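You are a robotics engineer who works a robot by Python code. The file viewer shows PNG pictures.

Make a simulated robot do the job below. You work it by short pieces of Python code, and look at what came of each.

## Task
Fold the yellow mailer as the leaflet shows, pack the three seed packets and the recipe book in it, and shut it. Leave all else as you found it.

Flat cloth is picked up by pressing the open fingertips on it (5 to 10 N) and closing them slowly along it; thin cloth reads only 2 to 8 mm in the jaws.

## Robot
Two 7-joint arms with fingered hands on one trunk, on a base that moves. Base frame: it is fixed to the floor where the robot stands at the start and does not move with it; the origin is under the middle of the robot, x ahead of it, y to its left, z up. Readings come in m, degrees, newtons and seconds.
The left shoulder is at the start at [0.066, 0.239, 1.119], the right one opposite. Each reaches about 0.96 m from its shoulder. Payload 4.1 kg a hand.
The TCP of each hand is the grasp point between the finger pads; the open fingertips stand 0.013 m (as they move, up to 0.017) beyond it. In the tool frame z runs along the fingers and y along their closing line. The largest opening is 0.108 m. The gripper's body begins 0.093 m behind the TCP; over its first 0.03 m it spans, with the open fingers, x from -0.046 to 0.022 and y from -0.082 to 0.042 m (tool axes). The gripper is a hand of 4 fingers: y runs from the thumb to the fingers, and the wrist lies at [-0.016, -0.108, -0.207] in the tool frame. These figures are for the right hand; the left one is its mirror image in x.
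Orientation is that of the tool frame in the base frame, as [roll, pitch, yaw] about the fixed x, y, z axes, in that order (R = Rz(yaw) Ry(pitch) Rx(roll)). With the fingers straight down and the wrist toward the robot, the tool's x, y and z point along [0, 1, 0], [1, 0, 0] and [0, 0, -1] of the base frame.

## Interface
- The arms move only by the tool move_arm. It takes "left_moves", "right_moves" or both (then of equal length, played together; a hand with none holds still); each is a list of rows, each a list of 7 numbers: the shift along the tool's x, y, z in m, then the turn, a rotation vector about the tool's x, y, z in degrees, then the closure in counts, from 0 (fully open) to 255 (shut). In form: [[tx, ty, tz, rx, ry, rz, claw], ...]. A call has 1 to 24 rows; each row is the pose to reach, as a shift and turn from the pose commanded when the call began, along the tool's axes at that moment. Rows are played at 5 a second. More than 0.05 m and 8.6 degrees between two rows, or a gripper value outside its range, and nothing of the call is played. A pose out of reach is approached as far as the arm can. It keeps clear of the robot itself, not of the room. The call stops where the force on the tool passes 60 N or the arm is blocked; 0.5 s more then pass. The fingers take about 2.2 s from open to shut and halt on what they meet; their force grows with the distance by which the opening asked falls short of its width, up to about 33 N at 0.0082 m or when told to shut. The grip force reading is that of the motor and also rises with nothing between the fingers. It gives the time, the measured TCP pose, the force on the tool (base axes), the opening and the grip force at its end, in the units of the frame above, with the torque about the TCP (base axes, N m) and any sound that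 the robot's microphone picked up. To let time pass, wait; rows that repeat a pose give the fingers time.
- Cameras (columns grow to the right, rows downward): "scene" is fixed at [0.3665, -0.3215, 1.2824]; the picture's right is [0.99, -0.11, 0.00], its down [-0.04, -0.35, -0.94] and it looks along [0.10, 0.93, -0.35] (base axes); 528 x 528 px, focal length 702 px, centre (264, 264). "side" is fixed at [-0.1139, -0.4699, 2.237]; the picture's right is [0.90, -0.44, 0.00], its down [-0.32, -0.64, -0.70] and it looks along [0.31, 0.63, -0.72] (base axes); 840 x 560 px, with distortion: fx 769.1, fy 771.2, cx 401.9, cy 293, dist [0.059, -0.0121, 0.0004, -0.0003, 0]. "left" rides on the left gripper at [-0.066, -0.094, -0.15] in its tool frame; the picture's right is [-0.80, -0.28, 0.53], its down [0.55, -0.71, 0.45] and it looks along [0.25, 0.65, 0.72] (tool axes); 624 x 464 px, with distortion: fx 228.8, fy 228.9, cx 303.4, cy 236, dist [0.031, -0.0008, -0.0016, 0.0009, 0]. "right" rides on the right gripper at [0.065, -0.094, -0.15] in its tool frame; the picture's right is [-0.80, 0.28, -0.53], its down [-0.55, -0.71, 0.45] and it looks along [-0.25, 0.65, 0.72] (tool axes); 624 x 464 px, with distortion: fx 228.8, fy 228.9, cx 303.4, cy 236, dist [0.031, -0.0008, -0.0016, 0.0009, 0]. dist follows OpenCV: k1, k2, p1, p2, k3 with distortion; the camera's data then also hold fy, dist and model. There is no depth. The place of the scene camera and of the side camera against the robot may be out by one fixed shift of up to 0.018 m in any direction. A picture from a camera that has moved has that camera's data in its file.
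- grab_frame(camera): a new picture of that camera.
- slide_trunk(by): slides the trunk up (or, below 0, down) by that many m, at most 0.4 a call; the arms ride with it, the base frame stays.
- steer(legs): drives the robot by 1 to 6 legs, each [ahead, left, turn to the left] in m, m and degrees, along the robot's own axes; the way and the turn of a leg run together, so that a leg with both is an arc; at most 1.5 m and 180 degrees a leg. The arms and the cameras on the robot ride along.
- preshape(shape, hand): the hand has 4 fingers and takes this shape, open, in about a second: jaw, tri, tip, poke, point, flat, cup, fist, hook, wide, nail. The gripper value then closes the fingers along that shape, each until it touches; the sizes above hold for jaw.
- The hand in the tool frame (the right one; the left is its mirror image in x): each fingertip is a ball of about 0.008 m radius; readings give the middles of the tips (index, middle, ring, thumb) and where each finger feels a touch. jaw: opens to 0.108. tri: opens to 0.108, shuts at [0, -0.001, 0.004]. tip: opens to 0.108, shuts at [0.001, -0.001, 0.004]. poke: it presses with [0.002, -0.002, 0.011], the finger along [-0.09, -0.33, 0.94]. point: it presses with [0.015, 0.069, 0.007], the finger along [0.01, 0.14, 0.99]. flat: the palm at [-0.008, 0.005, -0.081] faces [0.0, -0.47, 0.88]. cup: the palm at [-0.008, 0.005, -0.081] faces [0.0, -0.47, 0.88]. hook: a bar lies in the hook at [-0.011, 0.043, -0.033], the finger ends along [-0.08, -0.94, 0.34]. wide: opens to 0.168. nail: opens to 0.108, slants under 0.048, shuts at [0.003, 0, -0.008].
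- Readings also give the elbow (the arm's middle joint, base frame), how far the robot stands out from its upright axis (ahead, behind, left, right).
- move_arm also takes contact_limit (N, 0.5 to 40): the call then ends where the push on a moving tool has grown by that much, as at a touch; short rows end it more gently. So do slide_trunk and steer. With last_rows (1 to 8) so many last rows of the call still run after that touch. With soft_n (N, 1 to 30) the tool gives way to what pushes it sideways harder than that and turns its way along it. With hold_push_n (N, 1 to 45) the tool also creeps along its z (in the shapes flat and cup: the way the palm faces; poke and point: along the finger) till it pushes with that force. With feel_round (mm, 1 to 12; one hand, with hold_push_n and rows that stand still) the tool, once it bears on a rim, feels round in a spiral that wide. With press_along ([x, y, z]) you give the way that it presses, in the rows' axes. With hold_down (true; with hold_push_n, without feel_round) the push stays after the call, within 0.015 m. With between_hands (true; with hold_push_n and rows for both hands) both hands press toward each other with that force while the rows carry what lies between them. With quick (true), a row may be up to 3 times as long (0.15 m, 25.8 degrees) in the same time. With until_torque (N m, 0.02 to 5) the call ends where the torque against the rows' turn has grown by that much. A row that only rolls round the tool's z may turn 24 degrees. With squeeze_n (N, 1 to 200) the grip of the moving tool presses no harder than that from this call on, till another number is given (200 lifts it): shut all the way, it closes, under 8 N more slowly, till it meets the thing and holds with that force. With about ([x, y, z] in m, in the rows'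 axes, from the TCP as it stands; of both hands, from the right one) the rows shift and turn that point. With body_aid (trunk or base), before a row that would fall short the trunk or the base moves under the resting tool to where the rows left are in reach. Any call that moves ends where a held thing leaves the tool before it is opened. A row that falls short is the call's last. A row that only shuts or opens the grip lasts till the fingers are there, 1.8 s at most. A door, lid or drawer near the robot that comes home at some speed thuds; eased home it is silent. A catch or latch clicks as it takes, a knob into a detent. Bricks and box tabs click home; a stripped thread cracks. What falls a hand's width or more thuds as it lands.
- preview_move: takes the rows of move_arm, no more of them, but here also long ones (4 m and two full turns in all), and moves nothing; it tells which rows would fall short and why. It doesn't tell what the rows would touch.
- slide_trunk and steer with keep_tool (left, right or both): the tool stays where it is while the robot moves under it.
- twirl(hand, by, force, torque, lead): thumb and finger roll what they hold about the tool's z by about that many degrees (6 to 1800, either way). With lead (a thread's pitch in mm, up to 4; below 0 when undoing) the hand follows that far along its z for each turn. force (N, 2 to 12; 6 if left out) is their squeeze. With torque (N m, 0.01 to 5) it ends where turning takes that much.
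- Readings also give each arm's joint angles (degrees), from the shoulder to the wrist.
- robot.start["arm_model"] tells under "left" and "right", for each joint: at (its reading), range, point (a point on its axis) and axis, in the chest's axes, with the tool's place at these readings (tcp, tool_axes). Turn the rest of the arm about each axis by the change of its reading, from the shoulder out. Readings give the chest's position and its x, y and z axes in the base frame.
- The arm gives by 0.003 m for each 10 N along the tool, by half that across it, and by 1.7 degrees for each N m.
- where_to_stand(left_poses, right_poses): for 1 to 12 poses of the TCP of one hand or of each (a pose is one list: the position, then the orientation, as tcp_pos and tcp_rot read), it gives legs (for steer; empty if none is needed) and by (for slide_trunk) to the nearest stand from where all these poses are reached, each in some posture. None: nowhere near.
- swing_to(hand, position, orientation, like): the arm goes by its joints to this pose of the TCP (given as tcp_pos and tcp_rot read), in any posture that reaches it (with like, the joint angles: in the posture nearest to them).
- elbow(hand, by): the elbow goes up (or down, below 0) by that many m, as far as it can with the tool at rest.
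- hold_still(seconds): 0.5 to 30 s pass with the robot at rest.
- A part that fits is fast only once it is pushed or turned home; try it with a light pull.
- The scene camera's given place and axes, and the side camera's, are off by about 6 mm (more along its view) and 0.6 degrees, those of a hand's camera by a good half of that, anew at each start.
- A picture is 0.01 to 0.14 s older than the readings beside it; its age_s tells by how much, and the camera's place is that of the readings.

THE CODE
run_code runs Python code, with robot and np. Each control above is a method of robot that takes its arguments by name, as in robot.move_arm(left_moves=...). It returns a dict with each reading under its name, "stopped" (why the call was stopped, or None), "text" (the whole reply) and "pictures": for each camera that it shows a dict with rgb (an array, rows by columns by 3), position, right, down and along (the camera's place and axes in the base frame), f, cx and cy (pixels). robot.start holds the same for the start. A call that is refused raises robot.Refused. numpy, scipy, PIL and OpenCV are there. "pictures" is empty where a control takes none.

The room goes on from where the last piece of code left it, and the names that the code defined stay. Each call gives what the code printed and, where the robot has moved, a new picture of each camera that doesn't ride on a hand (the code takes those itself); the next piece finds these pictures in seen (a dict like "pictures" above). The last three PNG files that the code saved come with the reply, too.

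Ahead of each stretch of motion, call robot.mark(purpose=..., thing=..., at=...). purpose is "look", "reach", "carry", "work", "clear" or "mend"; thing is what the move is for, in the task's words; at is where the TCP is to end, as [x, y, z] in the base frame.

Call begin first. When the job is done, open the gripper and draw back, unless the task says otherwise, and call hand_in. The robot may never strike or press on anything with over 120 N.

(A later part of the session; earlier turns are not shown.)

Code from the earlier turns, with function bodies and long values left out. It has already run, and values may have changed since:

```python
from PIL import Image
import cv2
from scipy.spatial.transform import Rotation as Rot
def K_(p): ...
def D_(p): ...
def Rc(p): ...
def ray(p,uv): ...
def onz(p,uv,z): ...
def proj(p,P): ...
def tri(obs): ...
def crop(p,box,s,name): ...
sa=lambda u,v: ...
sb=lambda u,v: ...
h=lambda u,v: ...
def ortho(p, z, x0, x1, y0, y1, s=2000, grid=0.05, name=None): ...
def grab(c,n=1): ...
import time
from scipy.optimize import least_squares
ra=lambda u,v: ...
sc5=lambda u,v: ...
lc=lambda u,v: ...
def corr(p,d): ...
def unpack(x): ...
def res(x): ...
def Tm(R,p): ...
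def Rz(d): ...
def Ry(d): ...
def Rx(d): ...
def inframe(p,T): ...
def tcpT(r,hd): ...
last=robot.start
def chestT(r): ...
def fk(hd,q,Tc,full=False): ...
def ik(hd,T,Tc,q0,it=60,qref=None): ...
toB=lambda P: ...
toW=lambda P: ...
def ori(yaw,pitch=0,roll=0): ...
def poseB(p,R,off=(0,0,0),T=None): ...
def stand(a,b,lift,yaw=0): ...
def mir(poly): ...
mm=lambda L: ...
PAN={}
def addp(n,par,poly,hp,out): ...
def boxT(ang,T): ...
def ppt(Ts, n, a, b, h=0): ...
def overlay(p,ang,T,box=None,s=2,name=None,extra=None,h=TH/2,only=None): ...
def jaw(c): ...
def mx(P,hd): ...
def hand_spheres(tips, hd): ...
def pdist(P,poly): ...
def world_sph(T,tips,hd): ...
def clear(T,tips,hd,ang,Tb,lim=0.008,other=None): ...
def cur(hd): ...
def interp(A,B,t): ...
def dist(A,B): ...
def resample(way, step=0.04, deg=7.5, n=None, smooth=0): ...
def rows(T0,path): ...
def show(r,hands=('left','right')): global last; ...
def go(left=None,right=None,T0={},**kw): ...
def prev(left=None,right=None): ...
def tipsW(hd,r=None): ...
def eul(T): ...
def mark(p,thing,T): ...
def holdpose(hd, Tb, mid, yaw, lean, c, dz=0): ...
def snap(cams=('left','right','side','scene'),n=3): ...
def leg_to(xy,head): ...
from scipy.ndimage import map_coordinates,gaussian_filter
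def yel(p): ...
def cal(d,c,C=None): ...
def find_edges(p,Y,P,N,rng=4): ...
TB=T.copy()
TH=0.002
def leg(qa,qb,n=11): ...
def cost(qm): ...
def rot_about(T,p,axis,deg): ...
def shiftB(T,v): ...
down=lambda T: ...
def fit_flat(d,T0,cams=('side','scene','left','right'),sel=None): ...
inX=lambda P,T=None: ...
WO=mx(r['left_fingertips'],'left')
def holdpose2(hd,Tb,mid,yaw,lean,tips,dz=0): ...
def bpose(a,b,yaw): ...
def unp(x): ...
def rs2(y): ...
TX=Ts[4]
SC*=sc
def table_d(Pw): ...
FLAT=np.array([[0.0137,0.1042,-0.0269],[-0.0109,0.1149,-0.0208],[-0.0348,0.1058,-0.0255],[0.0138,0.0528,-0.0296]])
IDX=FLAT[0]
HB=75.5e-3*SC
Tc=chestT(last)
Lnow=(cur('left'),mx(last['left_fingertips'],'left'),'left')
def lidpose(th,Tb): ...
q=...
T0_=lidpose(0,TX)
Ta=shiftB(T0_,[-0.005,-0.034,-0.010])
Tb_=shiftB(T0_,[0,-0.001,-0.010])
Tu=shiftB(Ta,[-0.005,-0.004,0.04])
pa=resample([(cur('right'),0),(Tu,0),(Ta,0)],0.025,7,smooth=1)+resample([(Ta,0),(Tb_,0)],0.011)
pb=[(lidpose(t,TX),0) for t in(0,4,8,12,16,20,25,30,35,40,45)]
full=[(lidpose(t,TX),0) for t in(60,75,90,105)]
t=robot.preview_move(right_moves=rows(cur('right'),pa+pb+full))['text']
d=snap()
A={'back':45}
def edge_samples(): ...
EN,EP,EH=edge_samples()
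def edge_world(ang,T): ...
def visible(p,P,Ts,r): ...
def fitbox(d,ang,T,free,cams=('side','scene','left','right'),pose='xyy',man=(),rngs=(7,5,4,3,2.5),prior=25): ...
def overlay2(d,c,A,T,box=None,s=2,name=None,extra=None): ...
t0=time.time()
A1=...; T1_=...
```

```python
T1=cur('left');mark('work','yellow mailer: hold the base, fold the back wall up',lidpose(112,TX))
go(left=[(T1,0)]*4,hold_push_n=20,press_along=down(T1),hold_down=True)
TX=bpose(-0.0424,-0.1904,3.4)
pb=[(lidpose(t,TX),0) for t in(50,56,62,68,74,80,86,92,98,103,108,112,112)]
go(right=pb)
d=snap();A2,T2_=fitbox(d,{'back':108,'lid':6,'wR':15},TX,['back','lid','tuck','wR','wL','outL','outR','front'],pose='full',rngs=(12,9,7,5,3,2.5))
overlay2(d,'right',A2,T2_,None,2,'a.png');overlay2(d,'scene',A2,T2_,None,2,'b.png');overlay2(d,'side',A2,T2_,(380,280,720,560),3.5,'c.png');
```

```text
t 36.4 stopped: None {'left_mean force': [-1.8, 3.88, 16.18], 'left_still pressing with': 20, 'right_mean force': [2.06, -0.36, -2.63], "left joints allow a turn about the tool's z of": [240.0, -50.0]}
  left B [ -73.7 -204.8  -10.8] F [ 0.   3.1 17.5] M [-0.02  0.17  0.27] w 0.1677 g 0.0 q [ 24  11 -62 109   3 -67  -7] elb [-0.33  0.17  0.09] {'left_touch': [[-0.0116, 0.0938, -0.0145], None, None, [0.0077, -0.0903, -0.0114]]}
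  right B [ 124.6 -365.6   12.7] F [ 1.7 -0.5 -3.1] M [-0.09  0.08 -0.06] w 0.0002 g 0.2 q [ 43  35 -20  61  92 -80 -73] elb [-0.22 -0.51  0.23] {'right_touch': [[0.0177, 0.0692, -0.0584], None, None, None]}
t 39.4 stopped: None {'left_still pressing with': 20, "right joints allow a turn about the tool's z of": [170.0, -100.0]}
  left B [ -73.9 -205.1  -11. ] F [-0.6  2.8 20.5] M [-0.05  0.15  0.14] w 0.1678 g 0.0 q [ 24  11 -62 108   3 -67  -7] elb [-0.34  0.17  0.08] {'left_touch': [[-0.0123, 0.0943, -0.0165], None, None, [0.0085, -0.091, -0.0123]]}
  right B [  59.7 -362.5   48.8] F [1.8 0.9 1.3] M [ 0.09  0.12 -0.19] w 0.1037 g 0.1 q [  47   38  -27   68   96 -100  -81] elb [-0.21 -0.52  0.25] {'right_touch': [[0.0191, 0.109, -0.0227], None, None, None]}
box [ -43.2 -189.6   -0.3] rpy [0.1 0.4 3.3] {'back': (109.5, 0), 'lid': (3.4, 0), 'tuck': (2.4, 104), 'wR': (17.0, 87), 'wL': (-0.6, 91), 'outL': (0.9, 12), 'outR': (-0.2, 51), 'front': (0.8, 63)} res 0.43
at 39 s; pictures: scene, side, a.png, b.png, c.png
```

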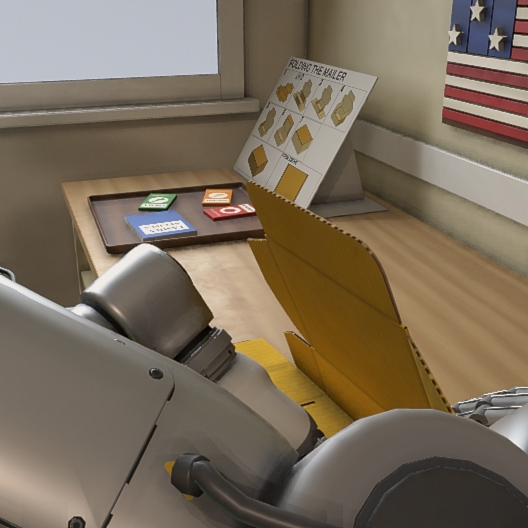

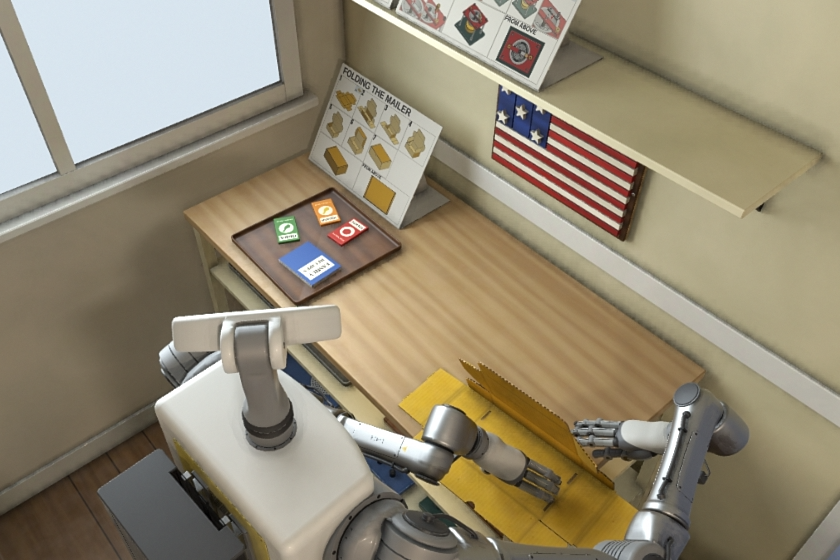

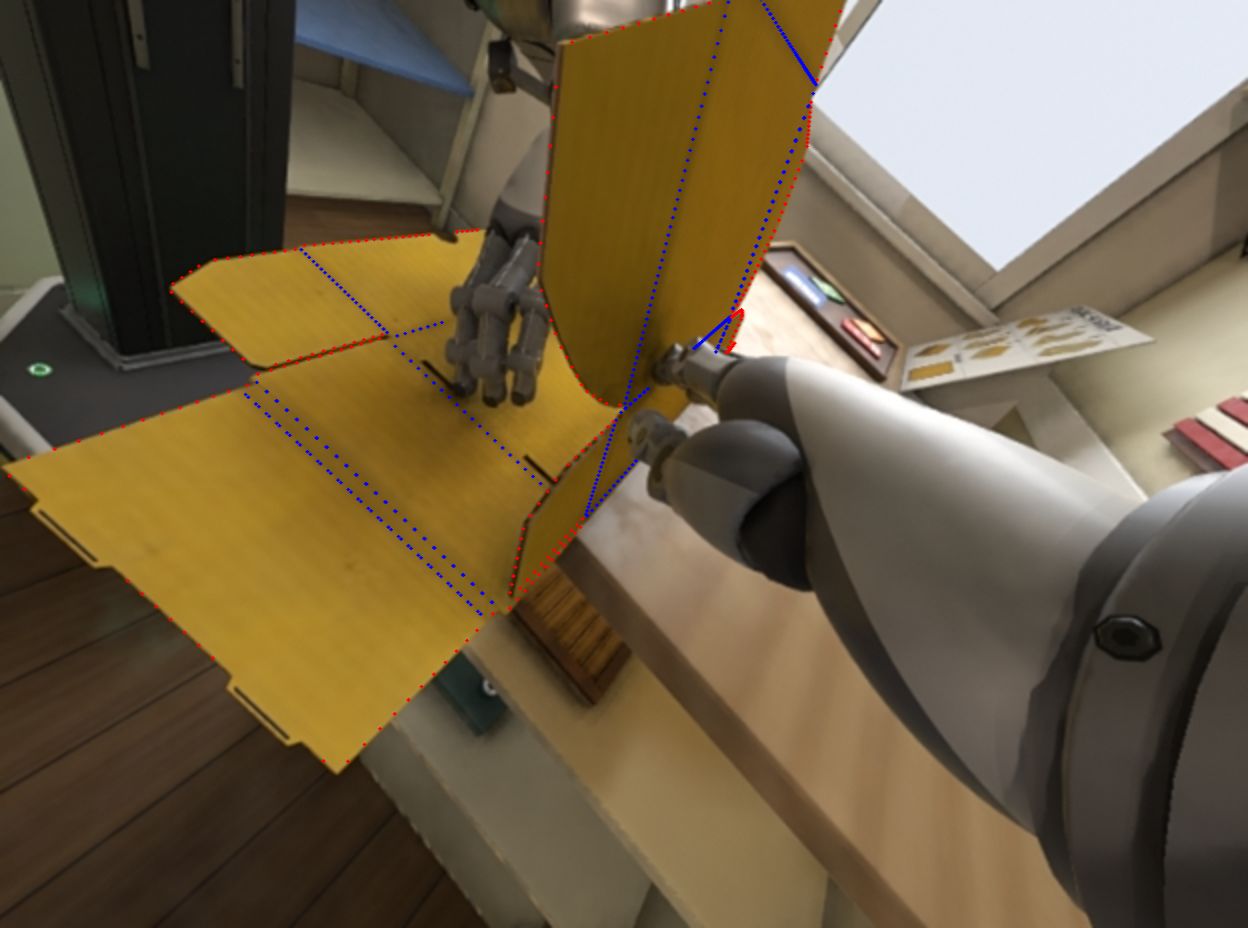

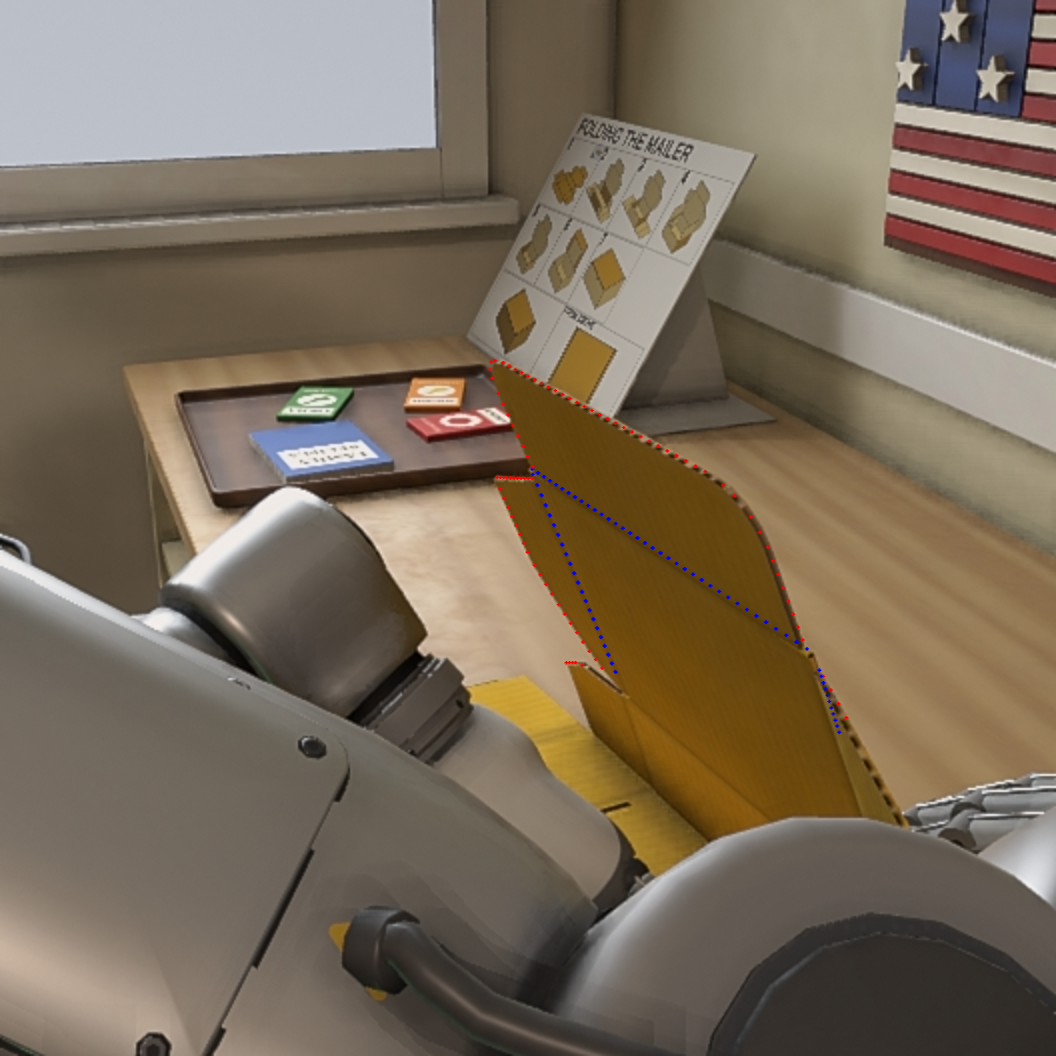

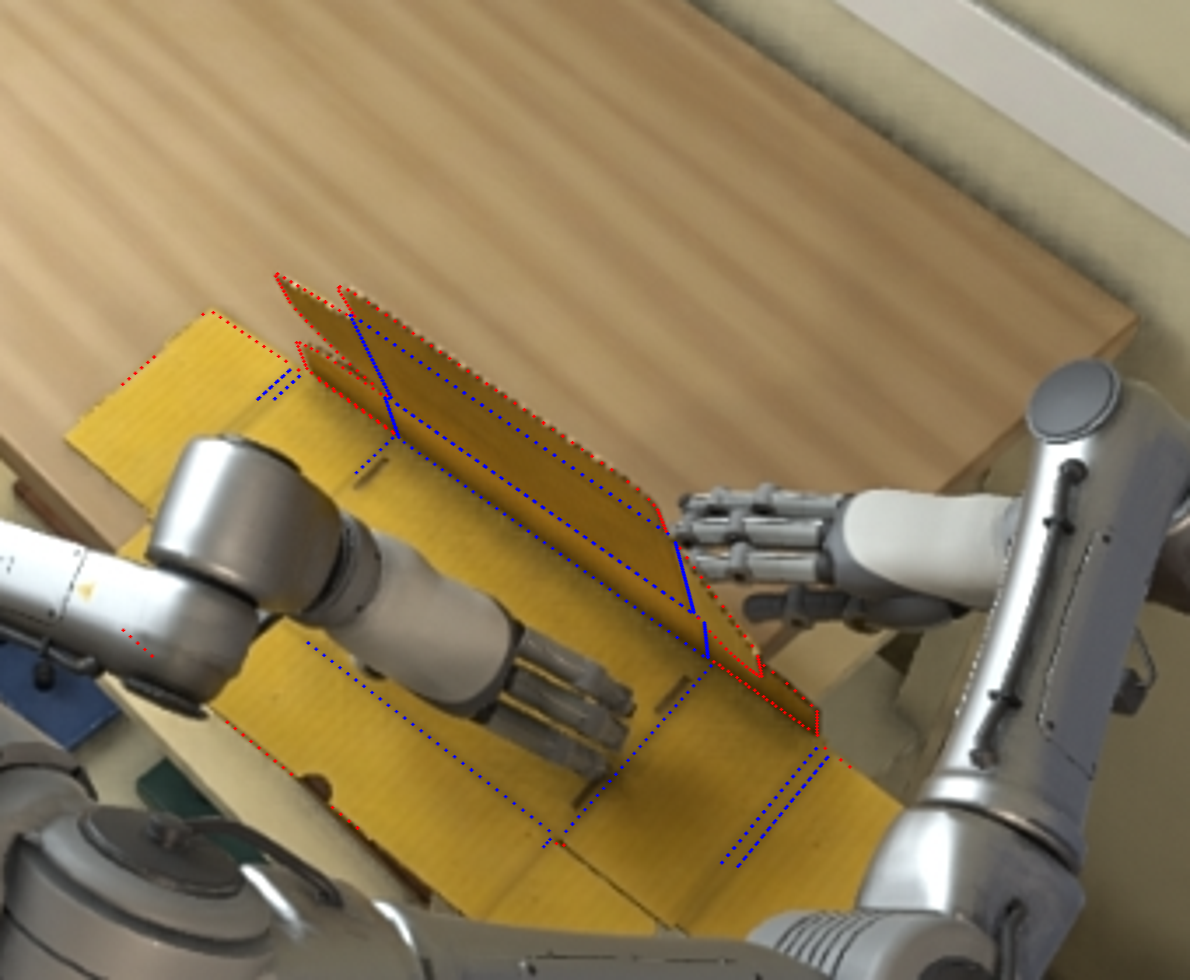

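```python
TX=bpose(-0.0432,-0.1896,3.3)
pb=[(lidpose(t,TX),0) for t in(105,97,89,81,74)]
mark('clear','yellow mailer: back wall',pb[-1][0])
go(right=pb)
d=snap();A2,T2_=fitbox(d,{'back':88,'lid':0,'wR':16},TX,['back','lid','tuck','wR','wL'],pose='xyy',rngs=(14,10,7,5,3,2.5))
overlay2(d,'right',A2,T2_,None,2,'a.png');overlay2(d,'scene',A2,T2_,None,2,'b.png');
```

```text
t 41.6 stopped: None {'left_still pressing with': 20, "right joints allow a turn about the tool's z of": [180.0, -30.0]}
  left B [ -74.  -205.2  -11. ] F [ 0.1  2.8 20.4] M [-0.08  0.2   0.13] w 0.1678 g 0.0 q [ 24  11 -62 108   3 -67  -7] elb [-0.34  0.17  0.08] {'left_touch': [[-0.0125, 0.0938, -0.0154], None, None, [0.0078, -0.0908, -0.0118]]}
  right B [ 101.8 -360.    37.7] F [ 1.2  0.5 -0.4] M [ 0.    0.04 -0.06] w 0.0 g 0.0 q [ 49  35 -24  58  95 -93 -83] elb [-0.2  -0.5   0.25] {'right_touch': [[0.0208, 0.0873, -0.0441], None, None, None]}
box [ -43.3 -191.1    0.9] rpy [0.2 0.4 3.1] {'back': (74.0, 0), 'lid': (1.7, 0), 'tuck': (54.4, 48), 'wR': (23.1, 64), 'wL': (-0.5, 92)} res 0.5
at 42 s; pictures: scene, side, a.png, b.png
```

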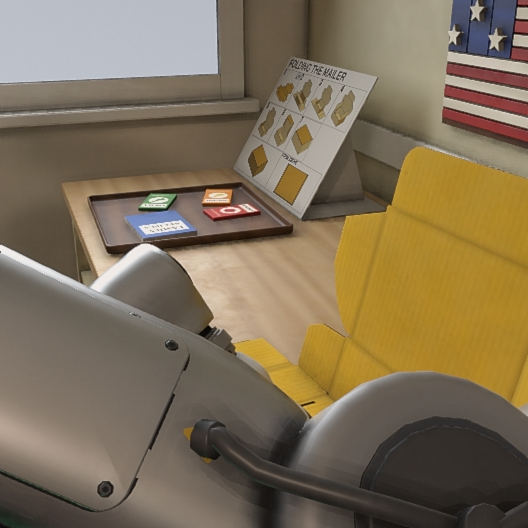

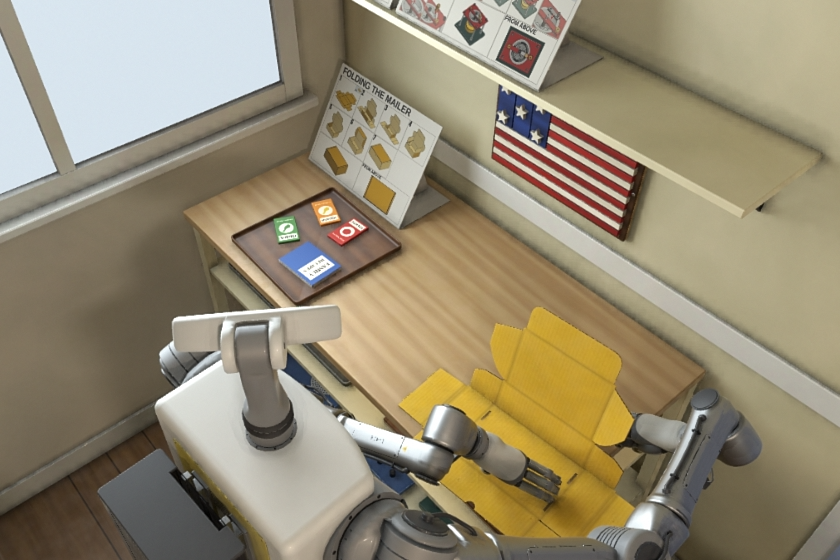

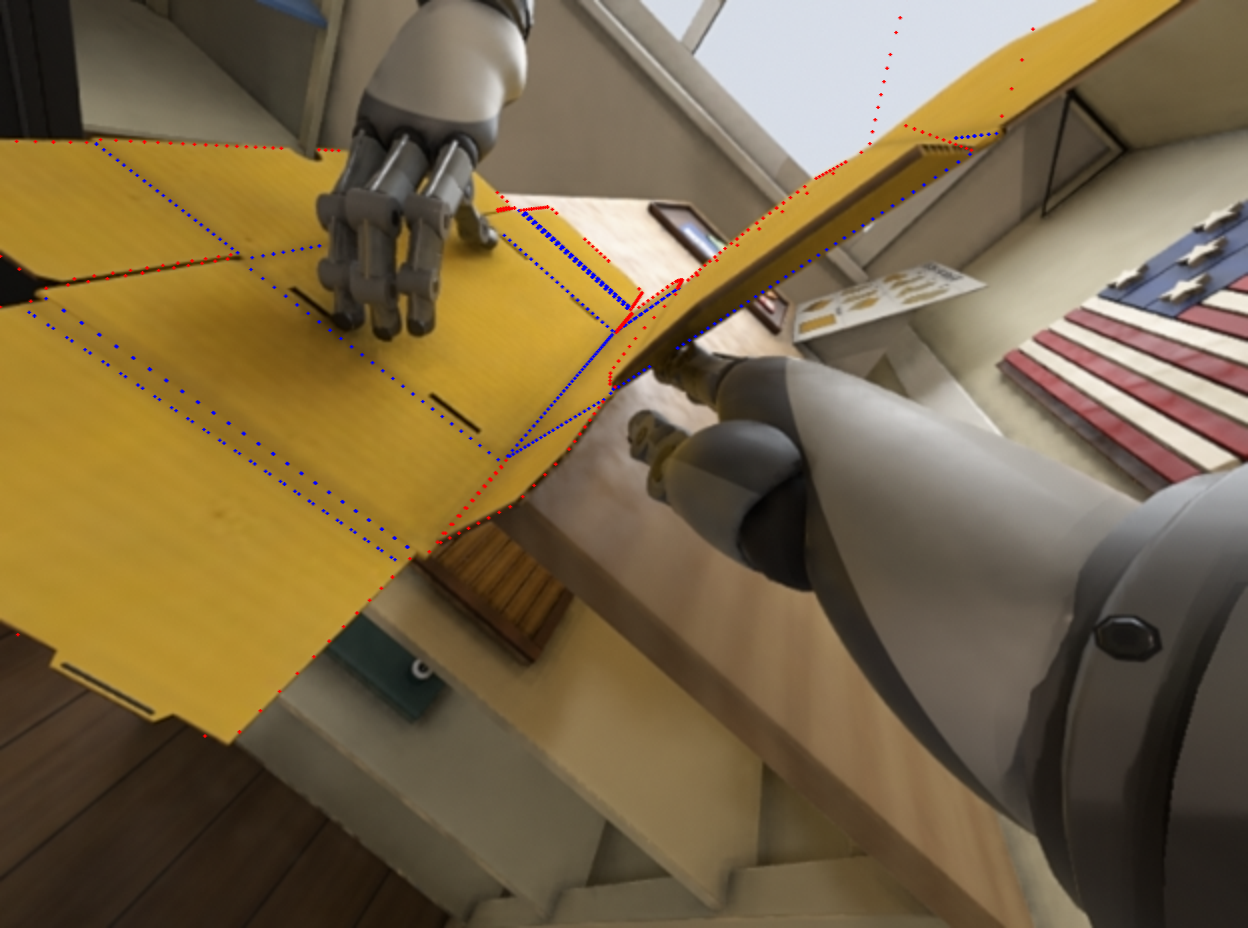

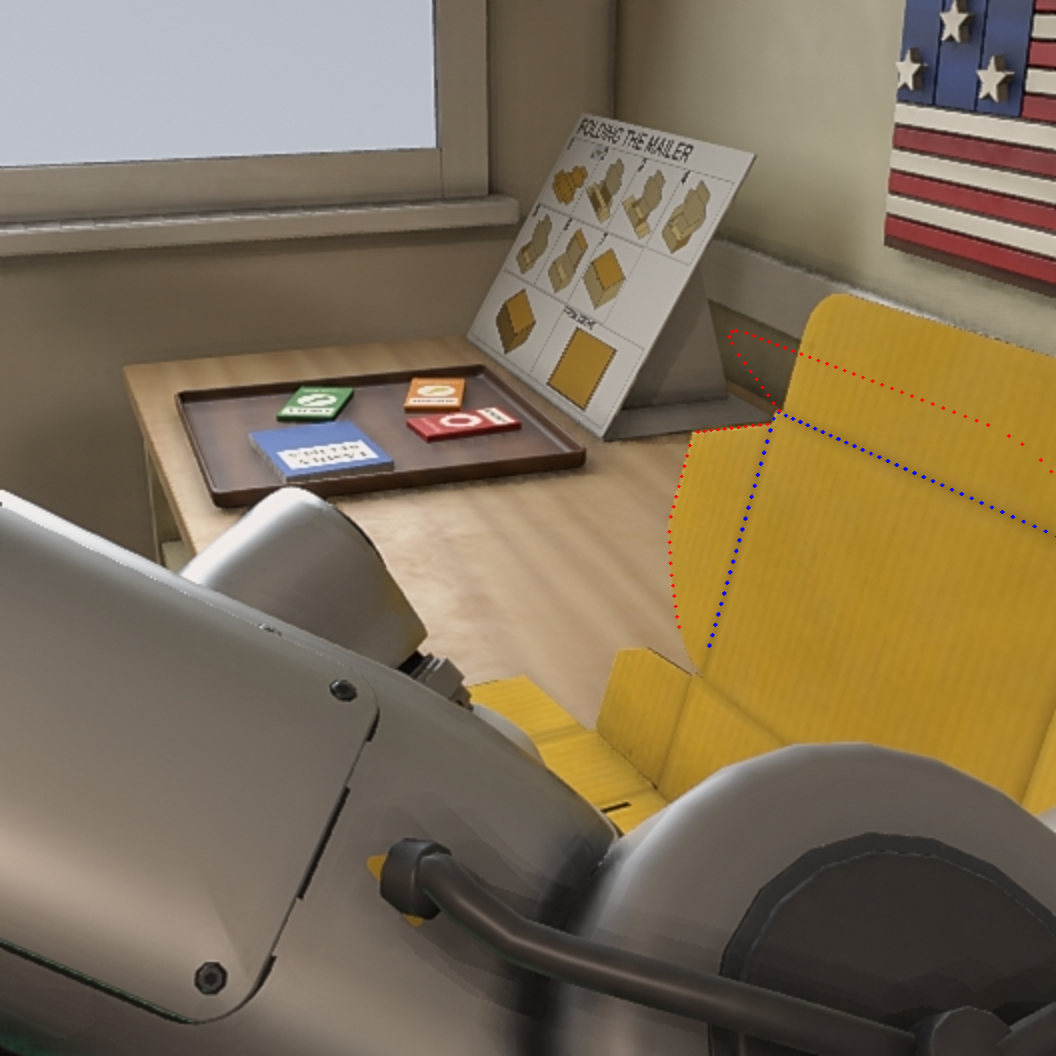

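```python
Tc=chestT(last)
Tr1=lidpose(58,TX);Tr2=shiftB(lidpose(46,TX),[-0.005,-0.055,0.0]);Tr3=poseB((0.12,-0.215,0.05),ori(75,10),IDX,TX)
pr=resample([(cur('right'),0),(Tr1,0),(Tr2,0),(Tr3,0)],0.018,5,smooth=1);print(len(pr))
t=robot.preview_move(right_moves=rows(cur('right'),pr))['text'];print(t)
if t.startswith('every'):
    mark('clear','yellow mailer: back wall',Tr3);go(right=pr)
    T1=cur('left');v=np.array([-0.018,0.09,0]);n=21
    pl=[(shiftB(T1,v*k/n),0) for k in [0,0]+list(range(1,n+1))+[n]]
    mark('work','yellow mailer: slide its front wall over the bench edge',pl[-1][0])
    go(left=pl,hold_push_n=11,press_along=down(T1),hold_down=True)
    d=snap();A2,T2_=fitbox(d,{'back':54,'lid':0,'wR':17},shiftB(TX,v),['back','lid','wR','wL'],pose='xyy',rngs=(14,10,7,5,3,2.5))
    print((inX(tipsW('left'),T2_)*1000).round(1))
    overlay2(d,'right',A2,T2_,None,2,'a.png');overlay2(d,'side',A2,T2_,(360,260,720,560),3.3,'c.png');
```

```text
10
every row is in reach
right fingertips at the last pose, as now bent (base frame): [[0.673, 0.033, 0.892], [0.696, 0.047, 0.889], [0.72, 0.039, 0.891], [0.677, -0.017, 0.887]]
t 44.1 stopped: None {'left_still pressing with': 20, "right joints allow a turn about the tool's z of": [240.0, -30.0]}
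  left B [ -73.9 -207.1  -11.6] F [-1.6  4.  21.6] M [-0.14  0.16  0.07] w 0.1675 g 0.2 q [ 24  11 -62 108   3 -67  -7] elb [-0.34  0.17  0.08] {'left_touch': [[-0.0118, 0.0935, -0.0149], None, None, [0.0077, -0.0907, -0.0121]]}
  right B [  84.4 -497.6    6.1] F [-0.4  0.4 -0.5] M [ 0.01 -0.    0.05] w 0.1037 g 0.1 q [ 38  44 -16  61  94 -84 -78] elb [-0.27 -0.58  0.23] {}
t 49.2 stopped: None {'left_still pressing with': 11, "left joints allow a turn about the tool's z of": [270.0, -60.0]}
  left B [ -91.4 -117.3  -10.7] F [ 0.8 -3.4 11.4] M [-0.07  0.09 -0.06] w 0.1681 g 0.0 q [ 19  23 -60 120   6 -65  -9] elb [-0.37  0.26  0.09] {'left_touch': [[-0.011, 0.0943, -0.014], None, None, [0.0065, -0.0909, -0.011]]}
  right B [  84.2 -497.5    4.9] F [ 0.3 -0.2 -0.3] M [0.   0.04 0.04] w 0.1037 g 0.0 q [ 38  44 -16  61  94 -84 -78] elb [-0.27 -0.58  0.23] {}
box [ -56.7 -107.6    0.8] rpy [-0.1 -0.   1.7] {'back': (34.4, 0), 'lid': (-0.7, 0), 'wR': (16.5, 71), 'wL': (1.2, 99)} res 0.37
[[ -31.  -100.9    3.4]
 [ -13.7  -97.4   12.5]
 [  -1.   -94.5   24.2]
 [ -54.8   78.9    5.5]]
at 49 s; pictures: scene, side, a.png, c.png
```

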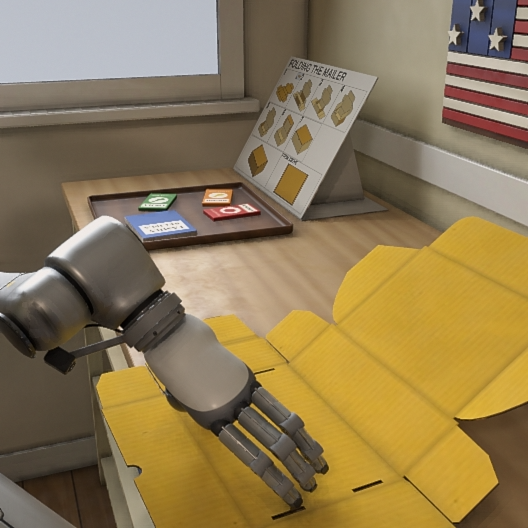

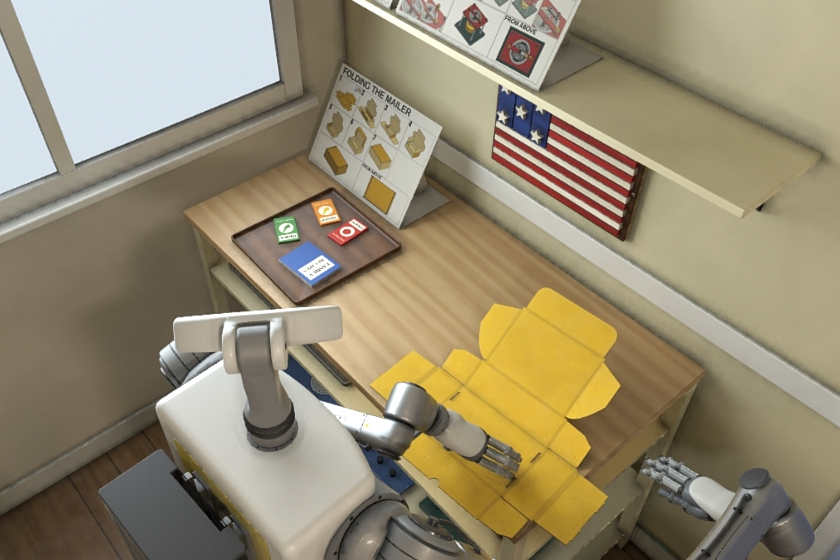

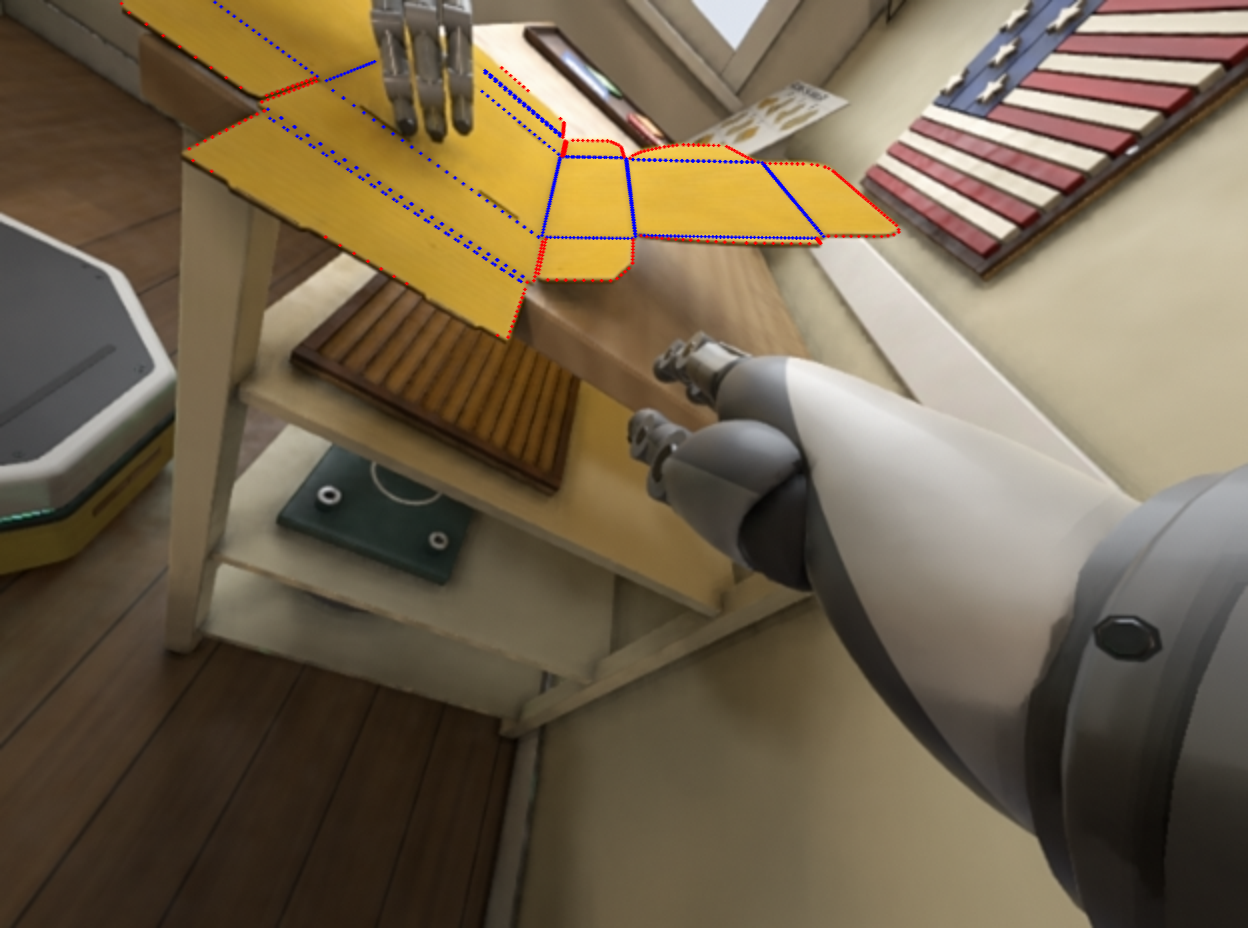

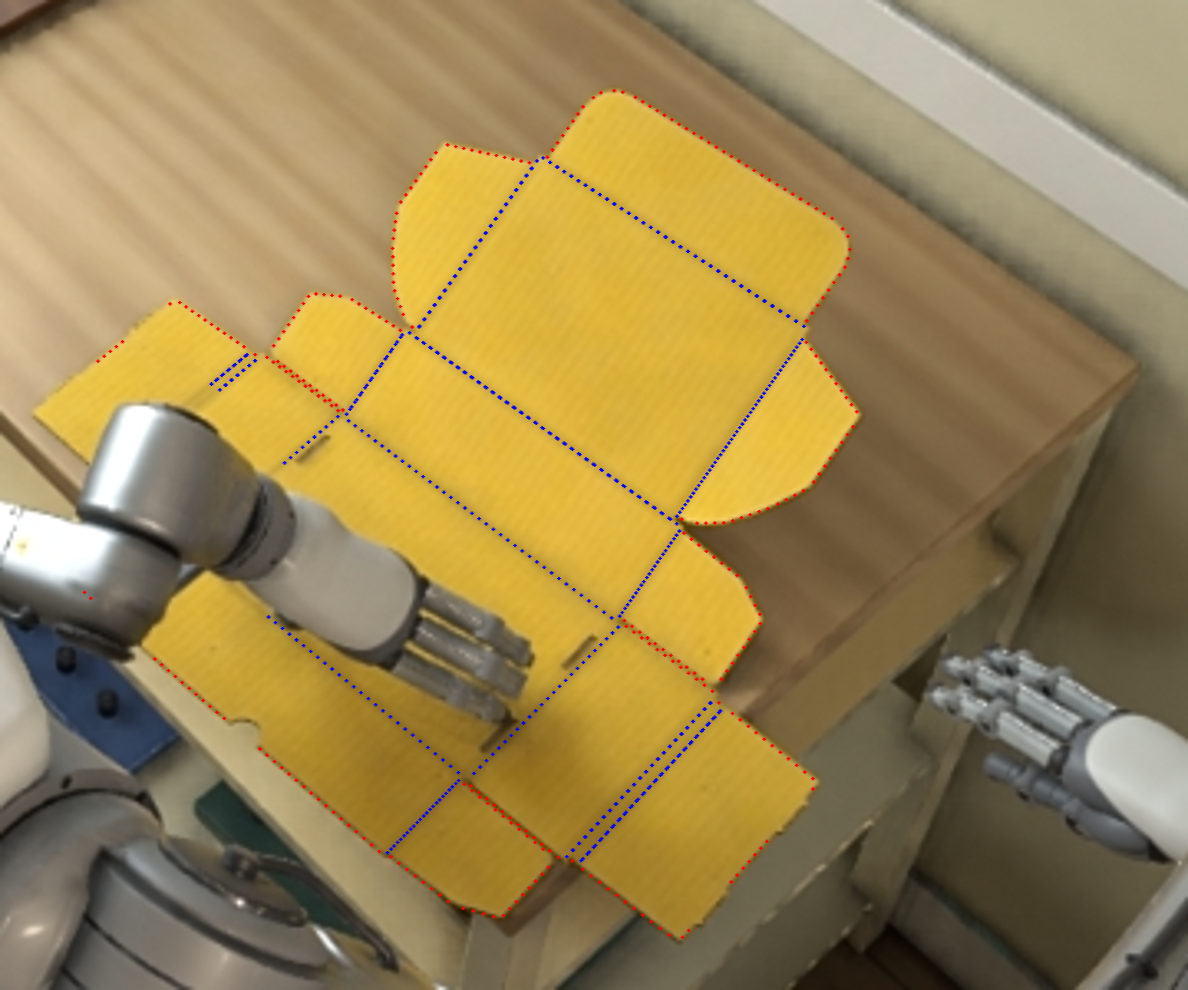

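```python
_fit=fitbox
def flatten(T):
    D=np.linalg.inv(TB)@T;return TB@Tm(Rz(np.degrees(np.arctan2(D[1,0],D[0,0]))),[D[0,3],D[1,3],-0.0004])
TX=flatten(T2_);ANG={'back':34.4,'wR':16.5}
def touchpose(hd,tips,R,fi,ang,Tb,pan,a,b,side=-1,gap=0,panels=None):
    # finger fi near point (a,b) of panel pan, on its outer (-1) or inner (+1) face; hand slid along the normal till it just touches
    Ts=boxT(ang,np.eye(4));n=Ts[pan][:3,2]*side;p=ppt(Ts,pan,a,b);off=mx(tips,hd)[fi]
    lo,hi=0.008,0.05
    def f(s):
        T=poseB(p+n*s,R,off,Tb);N,P,r=world_sph(T,tips,hd);m=9
        for k in(panels or [pan]):
            Ti=np.linalg.inv(Tb@Ts[k]);m=min(m,(pdist(P@Ti[:3,:3].T+Ti[:3,3],PAN[k][1])-r).min())
        return m
    s=hi
    while s>lo and f(s)>gap: s-=max(0.0003,(f(s)-gap)*0.9)
    return poseB(p+n*s,R,off,Tb)
def lidpose2(th,Tb):
    f=lambda v:np.interp(th,[25,45,60,90,120,145,170],v)
    R=ori(f([66,76,85,100,104,100,92]),f([13,13,12,10,2,-8,-15]),f([0,0,0,0,0,0,0]))
    return touchpose('right',FLAT,R,0,{'back':th-3,'lid':5},Tb,'lid',HB+f([.115,.115,.115,.12,.125,.12,.105]),-0.08,gap=-0.0005)
Tf=poseB((0.0,0.228,0.0075),ori(-80,-8,0),mx(WO,'left')[1],TX);Lh=(Tf,WO,'left')
print((inX(mx(WO,'left')@Tf[:3,:3].T+Tf[:3,3])*1000).round())
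q=np.array(last['right_joint angles']);Tc=chestT(last)
for th in(25,35,45,60,75,90,105,120,135,150,168):
    T=lidpose2(th,TX);q,e=ik('right',T,Tc,q);A={'back':th-3,'lid':5,'wR':17};print(th,q.round(),round(e,3),clear(T,FLAT,'right',A,TX,0.006,Lh),clear(*Lh,A,TX,0.015))
```

```text
[[-17. 223.   8.]
 [ -0. 228.   8.]
 [ 17. 232.  10.]
 [-31. 402.  29.]]
25 [ 35.  30. -26.  76.  77. -62. -50.] 0.0 {'lid': 'idx2:-1', 'wR': 'idx1:-10', 'table': 'th2:6'} {'inL': 'mid2:-0', 'table': 'mid2:1'}
35 [ 38.  31. -25.  75.  81. -66. -54.] 0.0 {'lid': 'idx2:-1', 'wR': 'idx1:-11'} {'inL': 'mid2:-0', 'table': 'mid2:1'}
45 [ 40.  32. -25.  75.  85. -71. -57.] 0.0 {'lid': 'idx2:-1', 'wR': 'palm:-12'} {'inL': 'mid2:-0', 'table': 'mid2:1'}
60 [ 43.  33. -26.  74.  90. -78. -62.] 0.0 {'lid': 'idx2:-1', 'wR': 'idx2:-1'} {'inL': 'mid2:-0', 'table': 'mid2:1'}
75 [ 45.  34. -26.  77.  92. -84. -64.] 0.0 {'lid': 'idx2:-1', 'wR': 'idx2:-1'} {'inL': 'mid2:-0', 'table': 'mid2:1'}
90 [ 45.  35. -27.  79.  95. -89. -67.] 0.0 {'lid': 'idx2:-1', 'wR': 'idx2:4'} {'inL': 'mid2:-0', 'table': 'mid2:1'}
105 [ 43.  38. -28.  88.  93. -90. -62.] 0.0 {'lid': 'idx2:-1'} {'inL': 'mid2:-0', 'table': 'mid2:1'}
120 [ 41.  40. -30.  96.  91. -90. -58.] 0.0 {'lid': 'idx2:-1'} {'inL': 'mid2:-0', 'table': 'mid2:1'}
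135 [ 38.  42. -32. 106.  85. -89. -50.] 0.0 {'lid': 'idx2:-1'} {'inL': 'mid2:-0', 'table': 'mid2:1'}
150 [ 36.  44. -35. 112.  79. -88. -43.] 0.0 {'lid': 'idx2:-1'} {'inL': 'mid2:-0', 'table': 'mid2:1'}
168 [ 33.  43. -39. 115.  71. -88. -35.] 0.0 {'back': 'mid2:3', 'lid': 'mid2:-1'} {'inL': 'mid2:-0', 'table': 'mid2:1'}
at 49 s; pictures: none, as the robot has not moved
```

```python
Tf=poseB((0.0,0.222,0.0075+0.003),ori(-80,-8,0),mx(WO,'left')[1],TX)
T1=cur('left');Tp=shiftB(lidpose2(28,TX),[0,-0.105,-0.004])
wl=[(T1,0),(shiftB(T1,[0,0.01,0.03]),0),(shiftB(Tf,[0,-0.02,0.03]),0),(Tf,0)]
pl=resample(wl,0.035,7,smooth=2);n=len(pl);pr=resample([(cur('right'),0),(Tp,0)],n=n)
for (T,c),(T2,c2) in zip(pl,pr):print(clear(T,WO,'left',ANG,TX,0.006),clear(T2,FLAT,'right',ANG,TX,0.008))
t=robot.preview_move(left_moves=rows(T1,pl),right_moves=rows(cur('right'),pr))['text'];print(t)
if t.startswith('every'):
    mark('reach','yellow mailer: hold its left flap',Tf);go(left=pl,right=pr)
    T1=cur('left');go(left=[(T1,0)]*6,hold_push_n=24,press_along=down(T1),hold_down=True);print((inX(tipsW('left'))*1000).round(1))
```

```text
{} {}
{} {}
{} {}
{} {}
{} {}
{} {}
{} {}
{} {}
{} {}
{'inL': 'mid2:3', 'table': 'mid2:4'} {}
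every row is in reach
left fingertips at the last pose, as now bent (base frame): [[0.358, 0.467, 0.85], [0.375, 0.476, 0.85], [0.39, 0.483, 0.854], [0.287, 0.633, 0.874]]
right fingertips at the last pose, as now bent (base frame): [[0.685, 0.153, 0.866], [0.71, 0.165, 0.863], [0.733, 0.153, 0.865], [0.681, 0.104, 0.858]]
t 51.8 stopped: None {"left joints allow a turn about the tool's z of": [180.0, -170.0], "right joints allow a turn about the tool's z of": [220.0, -40.0]}
  left B [-92.4 204.9   0.9] F [ 0.3 -0.4  2.6] M [-0.22 -0.1   0.  ] w 0.1672 g 0.1 q [ 21  64 -37 118  78 -64 -35] elb [-0.39  0.47  0.26] {'left_touch': [None, [0.0122, 0.0982, -0.013], None, None]}
  right B [ 115.2 -380.4  -26.6] F [-0.3  0.2  0.5] M [0.   0.01 0.02] w 0.1037 g 0.1 q [ 35  36 -20  70  87 -68 -63] elb [-0.27 -0.53  0.19] {}
t 53.5 stopped: None {'left_mean force': [-2.82, 2.17, 16.76], 'left_still pressing with': 24, 'right_mean force': [0.09, 0.01, -0.15], "left joints allow a turn about the tool's z of": [180.0, -170.0]}
  left B [-90.  204.   -4.1] F [-3.2  5.1 22.1] M [-2.09 -0.65 -0.2 ] w 0.1668 g 0.1 q [ 19  64 -36 117  80 -61 -39] elb [-0.39  0.46  0.26] {'left_touch': [[-0.0092, 0.0918, -0.012], [0.0095, 0.0962, -0.0125], None, None]}
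  right B [ 115.  -379.7  -24.9] F [0.2 1.  0.7] M [0.   0.01 0.  ] w 0.1037 g 0.0 q [ 35  36 -20  69  87 -68 -64] elb [-0.27 -0.53  0.19] {}
[[-15.5 220.3   8. ]
 [  2.1 221.2   8.2]
 [ 19.4 224.6  11.8]
 [-29.9 400.8  19.6]]
at 54 s; pictures: scene, side
```

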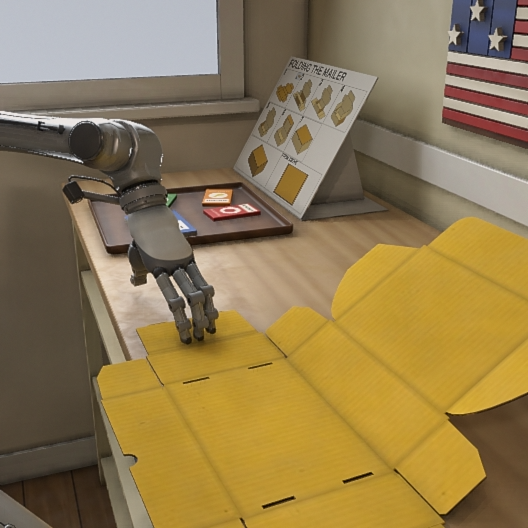

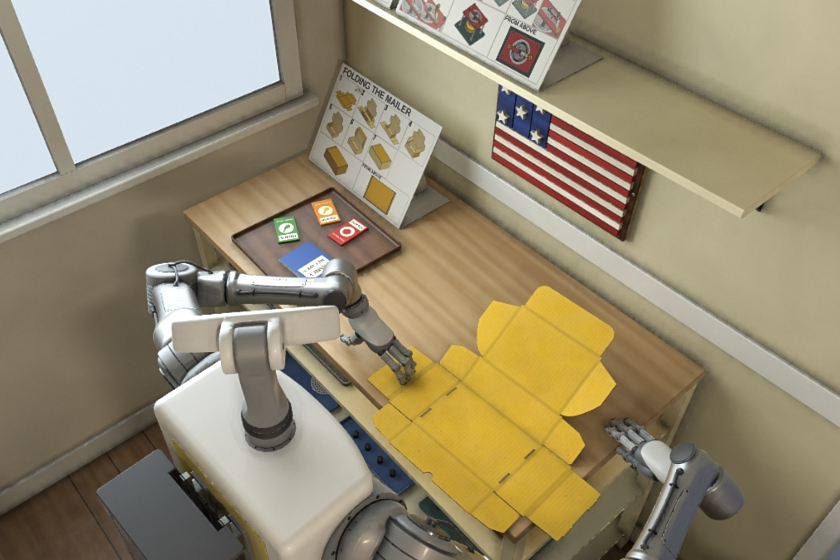

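```python
import inspect
def fitbox(d,ang,T,free,pose='xyy',**k):
    return _fit2(d,ang,T,free,pose=pose,**k)
def _fit2(d,ang,T,free,cams=('side','scene','left','right'),pose='xyy',man=(),rngs=(7,5,4,3,2.5),prior=25):
    cams=[c for c in cams if c in d];ps={c:cal(d,c) for c in cams};G={}
    for c in cams:
        a=np.log(d[c]['rgb'].astype(float)+25);G[c]=[gaussian_filter(a[...,k],.7) for k in range(3)]
    sp={'none':[0]*6,'xyy':[.01,.01,0,0,0,3],'full':[.01,.01,.005,3,3,3]}[pose];sig=np.r_[sp,[prior]*len(free)]
    def mk(x):
        x=x*sig;A=dict(ang)
        for k,v in zip(free,x[6:]):A[k]=ang.get(k,0)+v
        return A,T@Tm(Rot.from_rotvec(np.radians(x[3:6])).as_matrix(),x[:3])
    def rman(A,Tq):
        Ts=boxT(A,Tq);return [3*(proj(ps[c],ppt(Ts,n,a*SC/1000,b*SC/1000))[0]-uv) for c,n,a,b,uv in man]
    x=np.zeros(len(sig))
    if man: s=least_squares(lambda x:np.concatenate(rman(*mk(x))+[x]),x);x=s.x
    ob={}
    for rng in rngs:
        P,U,Ts=edge_world(*mk(x));ob={}
        for c in cams:
            p=ps[c];cc=(P-p['position'])@Rc(p).T;H,W=G[c][0].shape;uv=proj(p,P);tv=proj(p,P+U*.001)-uv;tv/=np.linalg.norm(tv,axis=1,keepdims=True)+1e-12;nv=np.c_[-tv[:,1],tv[:,0]]
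            ok=~EH&(cc[:,2]>.03)&(np.hypot(cc[:,0],cc[:,1])<2*cc[:,2])&(uv[:,0]>5)&(uv[:,0]<W-6)&(uv[:,1]>5)&(uv[:,1]<H-6)&visible(p,P,Ts,d['r'])
            R_=rng*(1.5 if c in('left','right') else 1);ts=np.arange(-R_,R_+.01,.25);co=[uv[:,1,None]+nv[:,1,None]*ts,uv[:,0,None]+nv[:,0,None]*ts]
            S_=np.stack([map_coordinates(g,co,order=1,mode='nearest') for g in G[c]],-1);g=np.linalg.norm(S_[:,4:]-S_[:,:-4],axis=-1);tt=ts[2:-2]
            yl=(S_[...,0]+S_[...,1])/2-S_[...,2];ok&=(g.max(1)>0.04)&(np.maximum(yl[:,0],yl[:,-1])>0.55)
            w=g**3*np.exp(-.5*(tt/R_)**2);j=w.argmax(1);w=w*(np.abs(tt[None]-tt[j][:,None])<2.2);t=(w*tt).sum(1)/(w.sum(1)+1e-12);ob[c]=(ok,uv+nv*t[:,None],nv)
        def rs(x):
            A,Tq=mk(x);P,_,_=edge_world(A,Tq)
            return np.concatenate([((proj(ps[c],P[o[0]])-o[1][o[0]])*o[2][o[0]]).sum(1) for c,o in ob.items() if o[0].any()]+rman(A,Tq)+[x])
        s=least_squares(rs,x,loss='cauchy',f_scale=max(.8,rng/4),max_nfev=15);x=s.x
    A,Tq=mk(x);D=np.linalg.inv(TB)@Tq
    print('box',(D[:3,3]*1000).round(1),'rpy',Rot.from_matrix(D[:3,:3]).as_euler('xyz',degrees=True).round(1),{k:(round(float(A[k]),1),int(sum((o[0]&(EN==k)).sum() for o in ob.values()))) for k in free},'res',np.median(np.abs(s.fun)).round(2))
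    return A,Tq
d=snap();ANG,TX=fitbox(d,ANG,TX,['back','wR'],rngs=(14,10,7,5,3,2.5));print((inX(tipsW('left'))*1000).round(1))
overlay2(d,'scene',ANG,TX,(60,190,528,528),2.5,'a.png');
```

```text
box [-55.3 -92.2  -0.4] rpy [0.  0.  0.5] {'back': (33.5, 0), 'wR': (16.0, 109)} res 0.44
[[-21.6 204.5   8. ]
 [ -4.  205.9   8.2]
 [ 13.2 209.6  11.8]
 [-39.8 384.7  19.6]]
at 54 s; pictures: a.png
```

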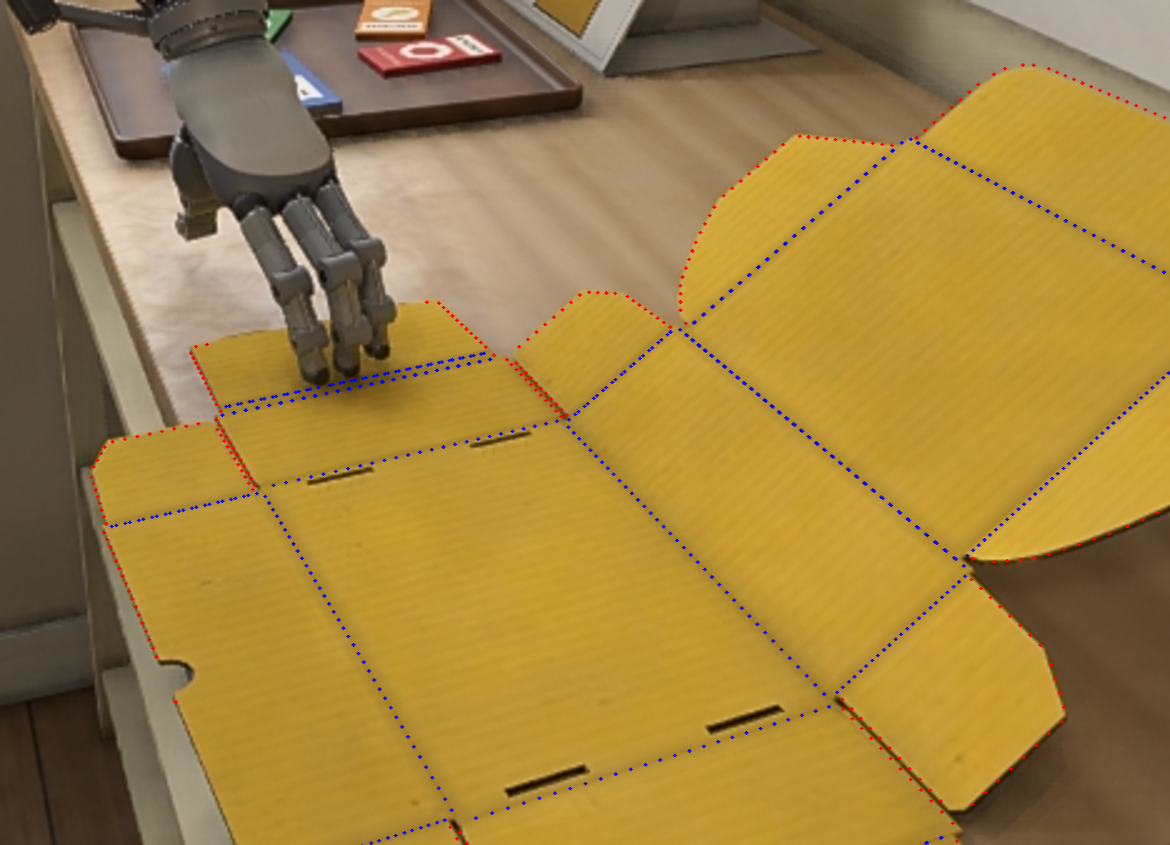

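```python
Lh=(cur('left'),mx(last['left_fingertips'],'left'),'left')
print([clear(*Lh,{'back':th},TX,0.012) for th in(130,150,168)])
pr=resample([(cur('right'),0),(shiftB(lidpose2(29,TX),[0,-0.04,-0.004]),0),(lidpose2(34,TX),0)],0.022,smooth=1)+[(lidpose2(t,TX),0) for t in(41,48,55,62,69,76,83,90,97,104,111,118,124,130)]
t=robot.preview_move(right_moves=rows(cur('right'),pr))['text'];print(len(pr),t)
if t.startswith('every'):
    mark('work','yellow mailer: fold the back wall over',lidpose2(168,TX));go(right=pr)
    d=snap();A2,T2_=fitbox(d,{'back':127,'lid':5,'wR':20},TX,['back','lid','wR'],rngs=(14,10,7,5,3,2.5))
    overlay2(d,'right',A2,T2_,None,2,'a.png');overlay2(d,'left',A2,T2_,None,2,'b.png')
```

```text
[{'outL': 'idx2:7', 'spL': 'idx2:1', 'inL': 'idx2:-0', 'table': 'idx2:2'}, {'outL': 'idx2:7', 'spL': 'idx2:1', 'inL': 'idx2:-0', 'table': 'idx2:2'}, {'outL': 'idx2:7', 'spL': 'idx2:1', 'inL': 'idx2:-0', 'table': 'idx2:2'}]
20 every row is in reach
right fingertips at the last pose, as now bent (base frame): [[0.476, 0.207, 0.942], [0.49, 0.229, 0.936], [0.516, 0.233, 0.94], [0.5, 0.164, 0.947]]
t 58.0 stopped: None {'left_still pressing with': 24, "right joints allow a turn about the tool's z of": [160.0, -150.0]}
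  left B [-90.8 201.5  -3.2] F [-4.7  0.7 23.7] M [-2.25 -0.68 -0.38] w 0.1667 g 0.1 q [ 19  63 -36 116  81 -61 -39] elb [-0.39  0.46  0.26] {'left_touch': [None, [0.0093, 0.0957, -0.012], None, None]}
  right B [ -12.  -271.2   76.7] F [0.9 0.3 1.1] M [ 0.08  0.05 -0.16] w 0.0001 g 0.1 q [ 39  41 -32 104  86 -88 -50] elb [-0.26 -0.55  0.22] {'right_touch': [[0.0185, 0.1052, -0.0229], None, None, None]}
box [-57.4 -92.4  -0.4] rpy [ 0.  0. -0.] {'back': (124.0, 0), 'lid': (5.6, 0), 'wR': (17.3, 87)} res 0.57
at 58 s; pictures: scene, side, a.png, b.png
```

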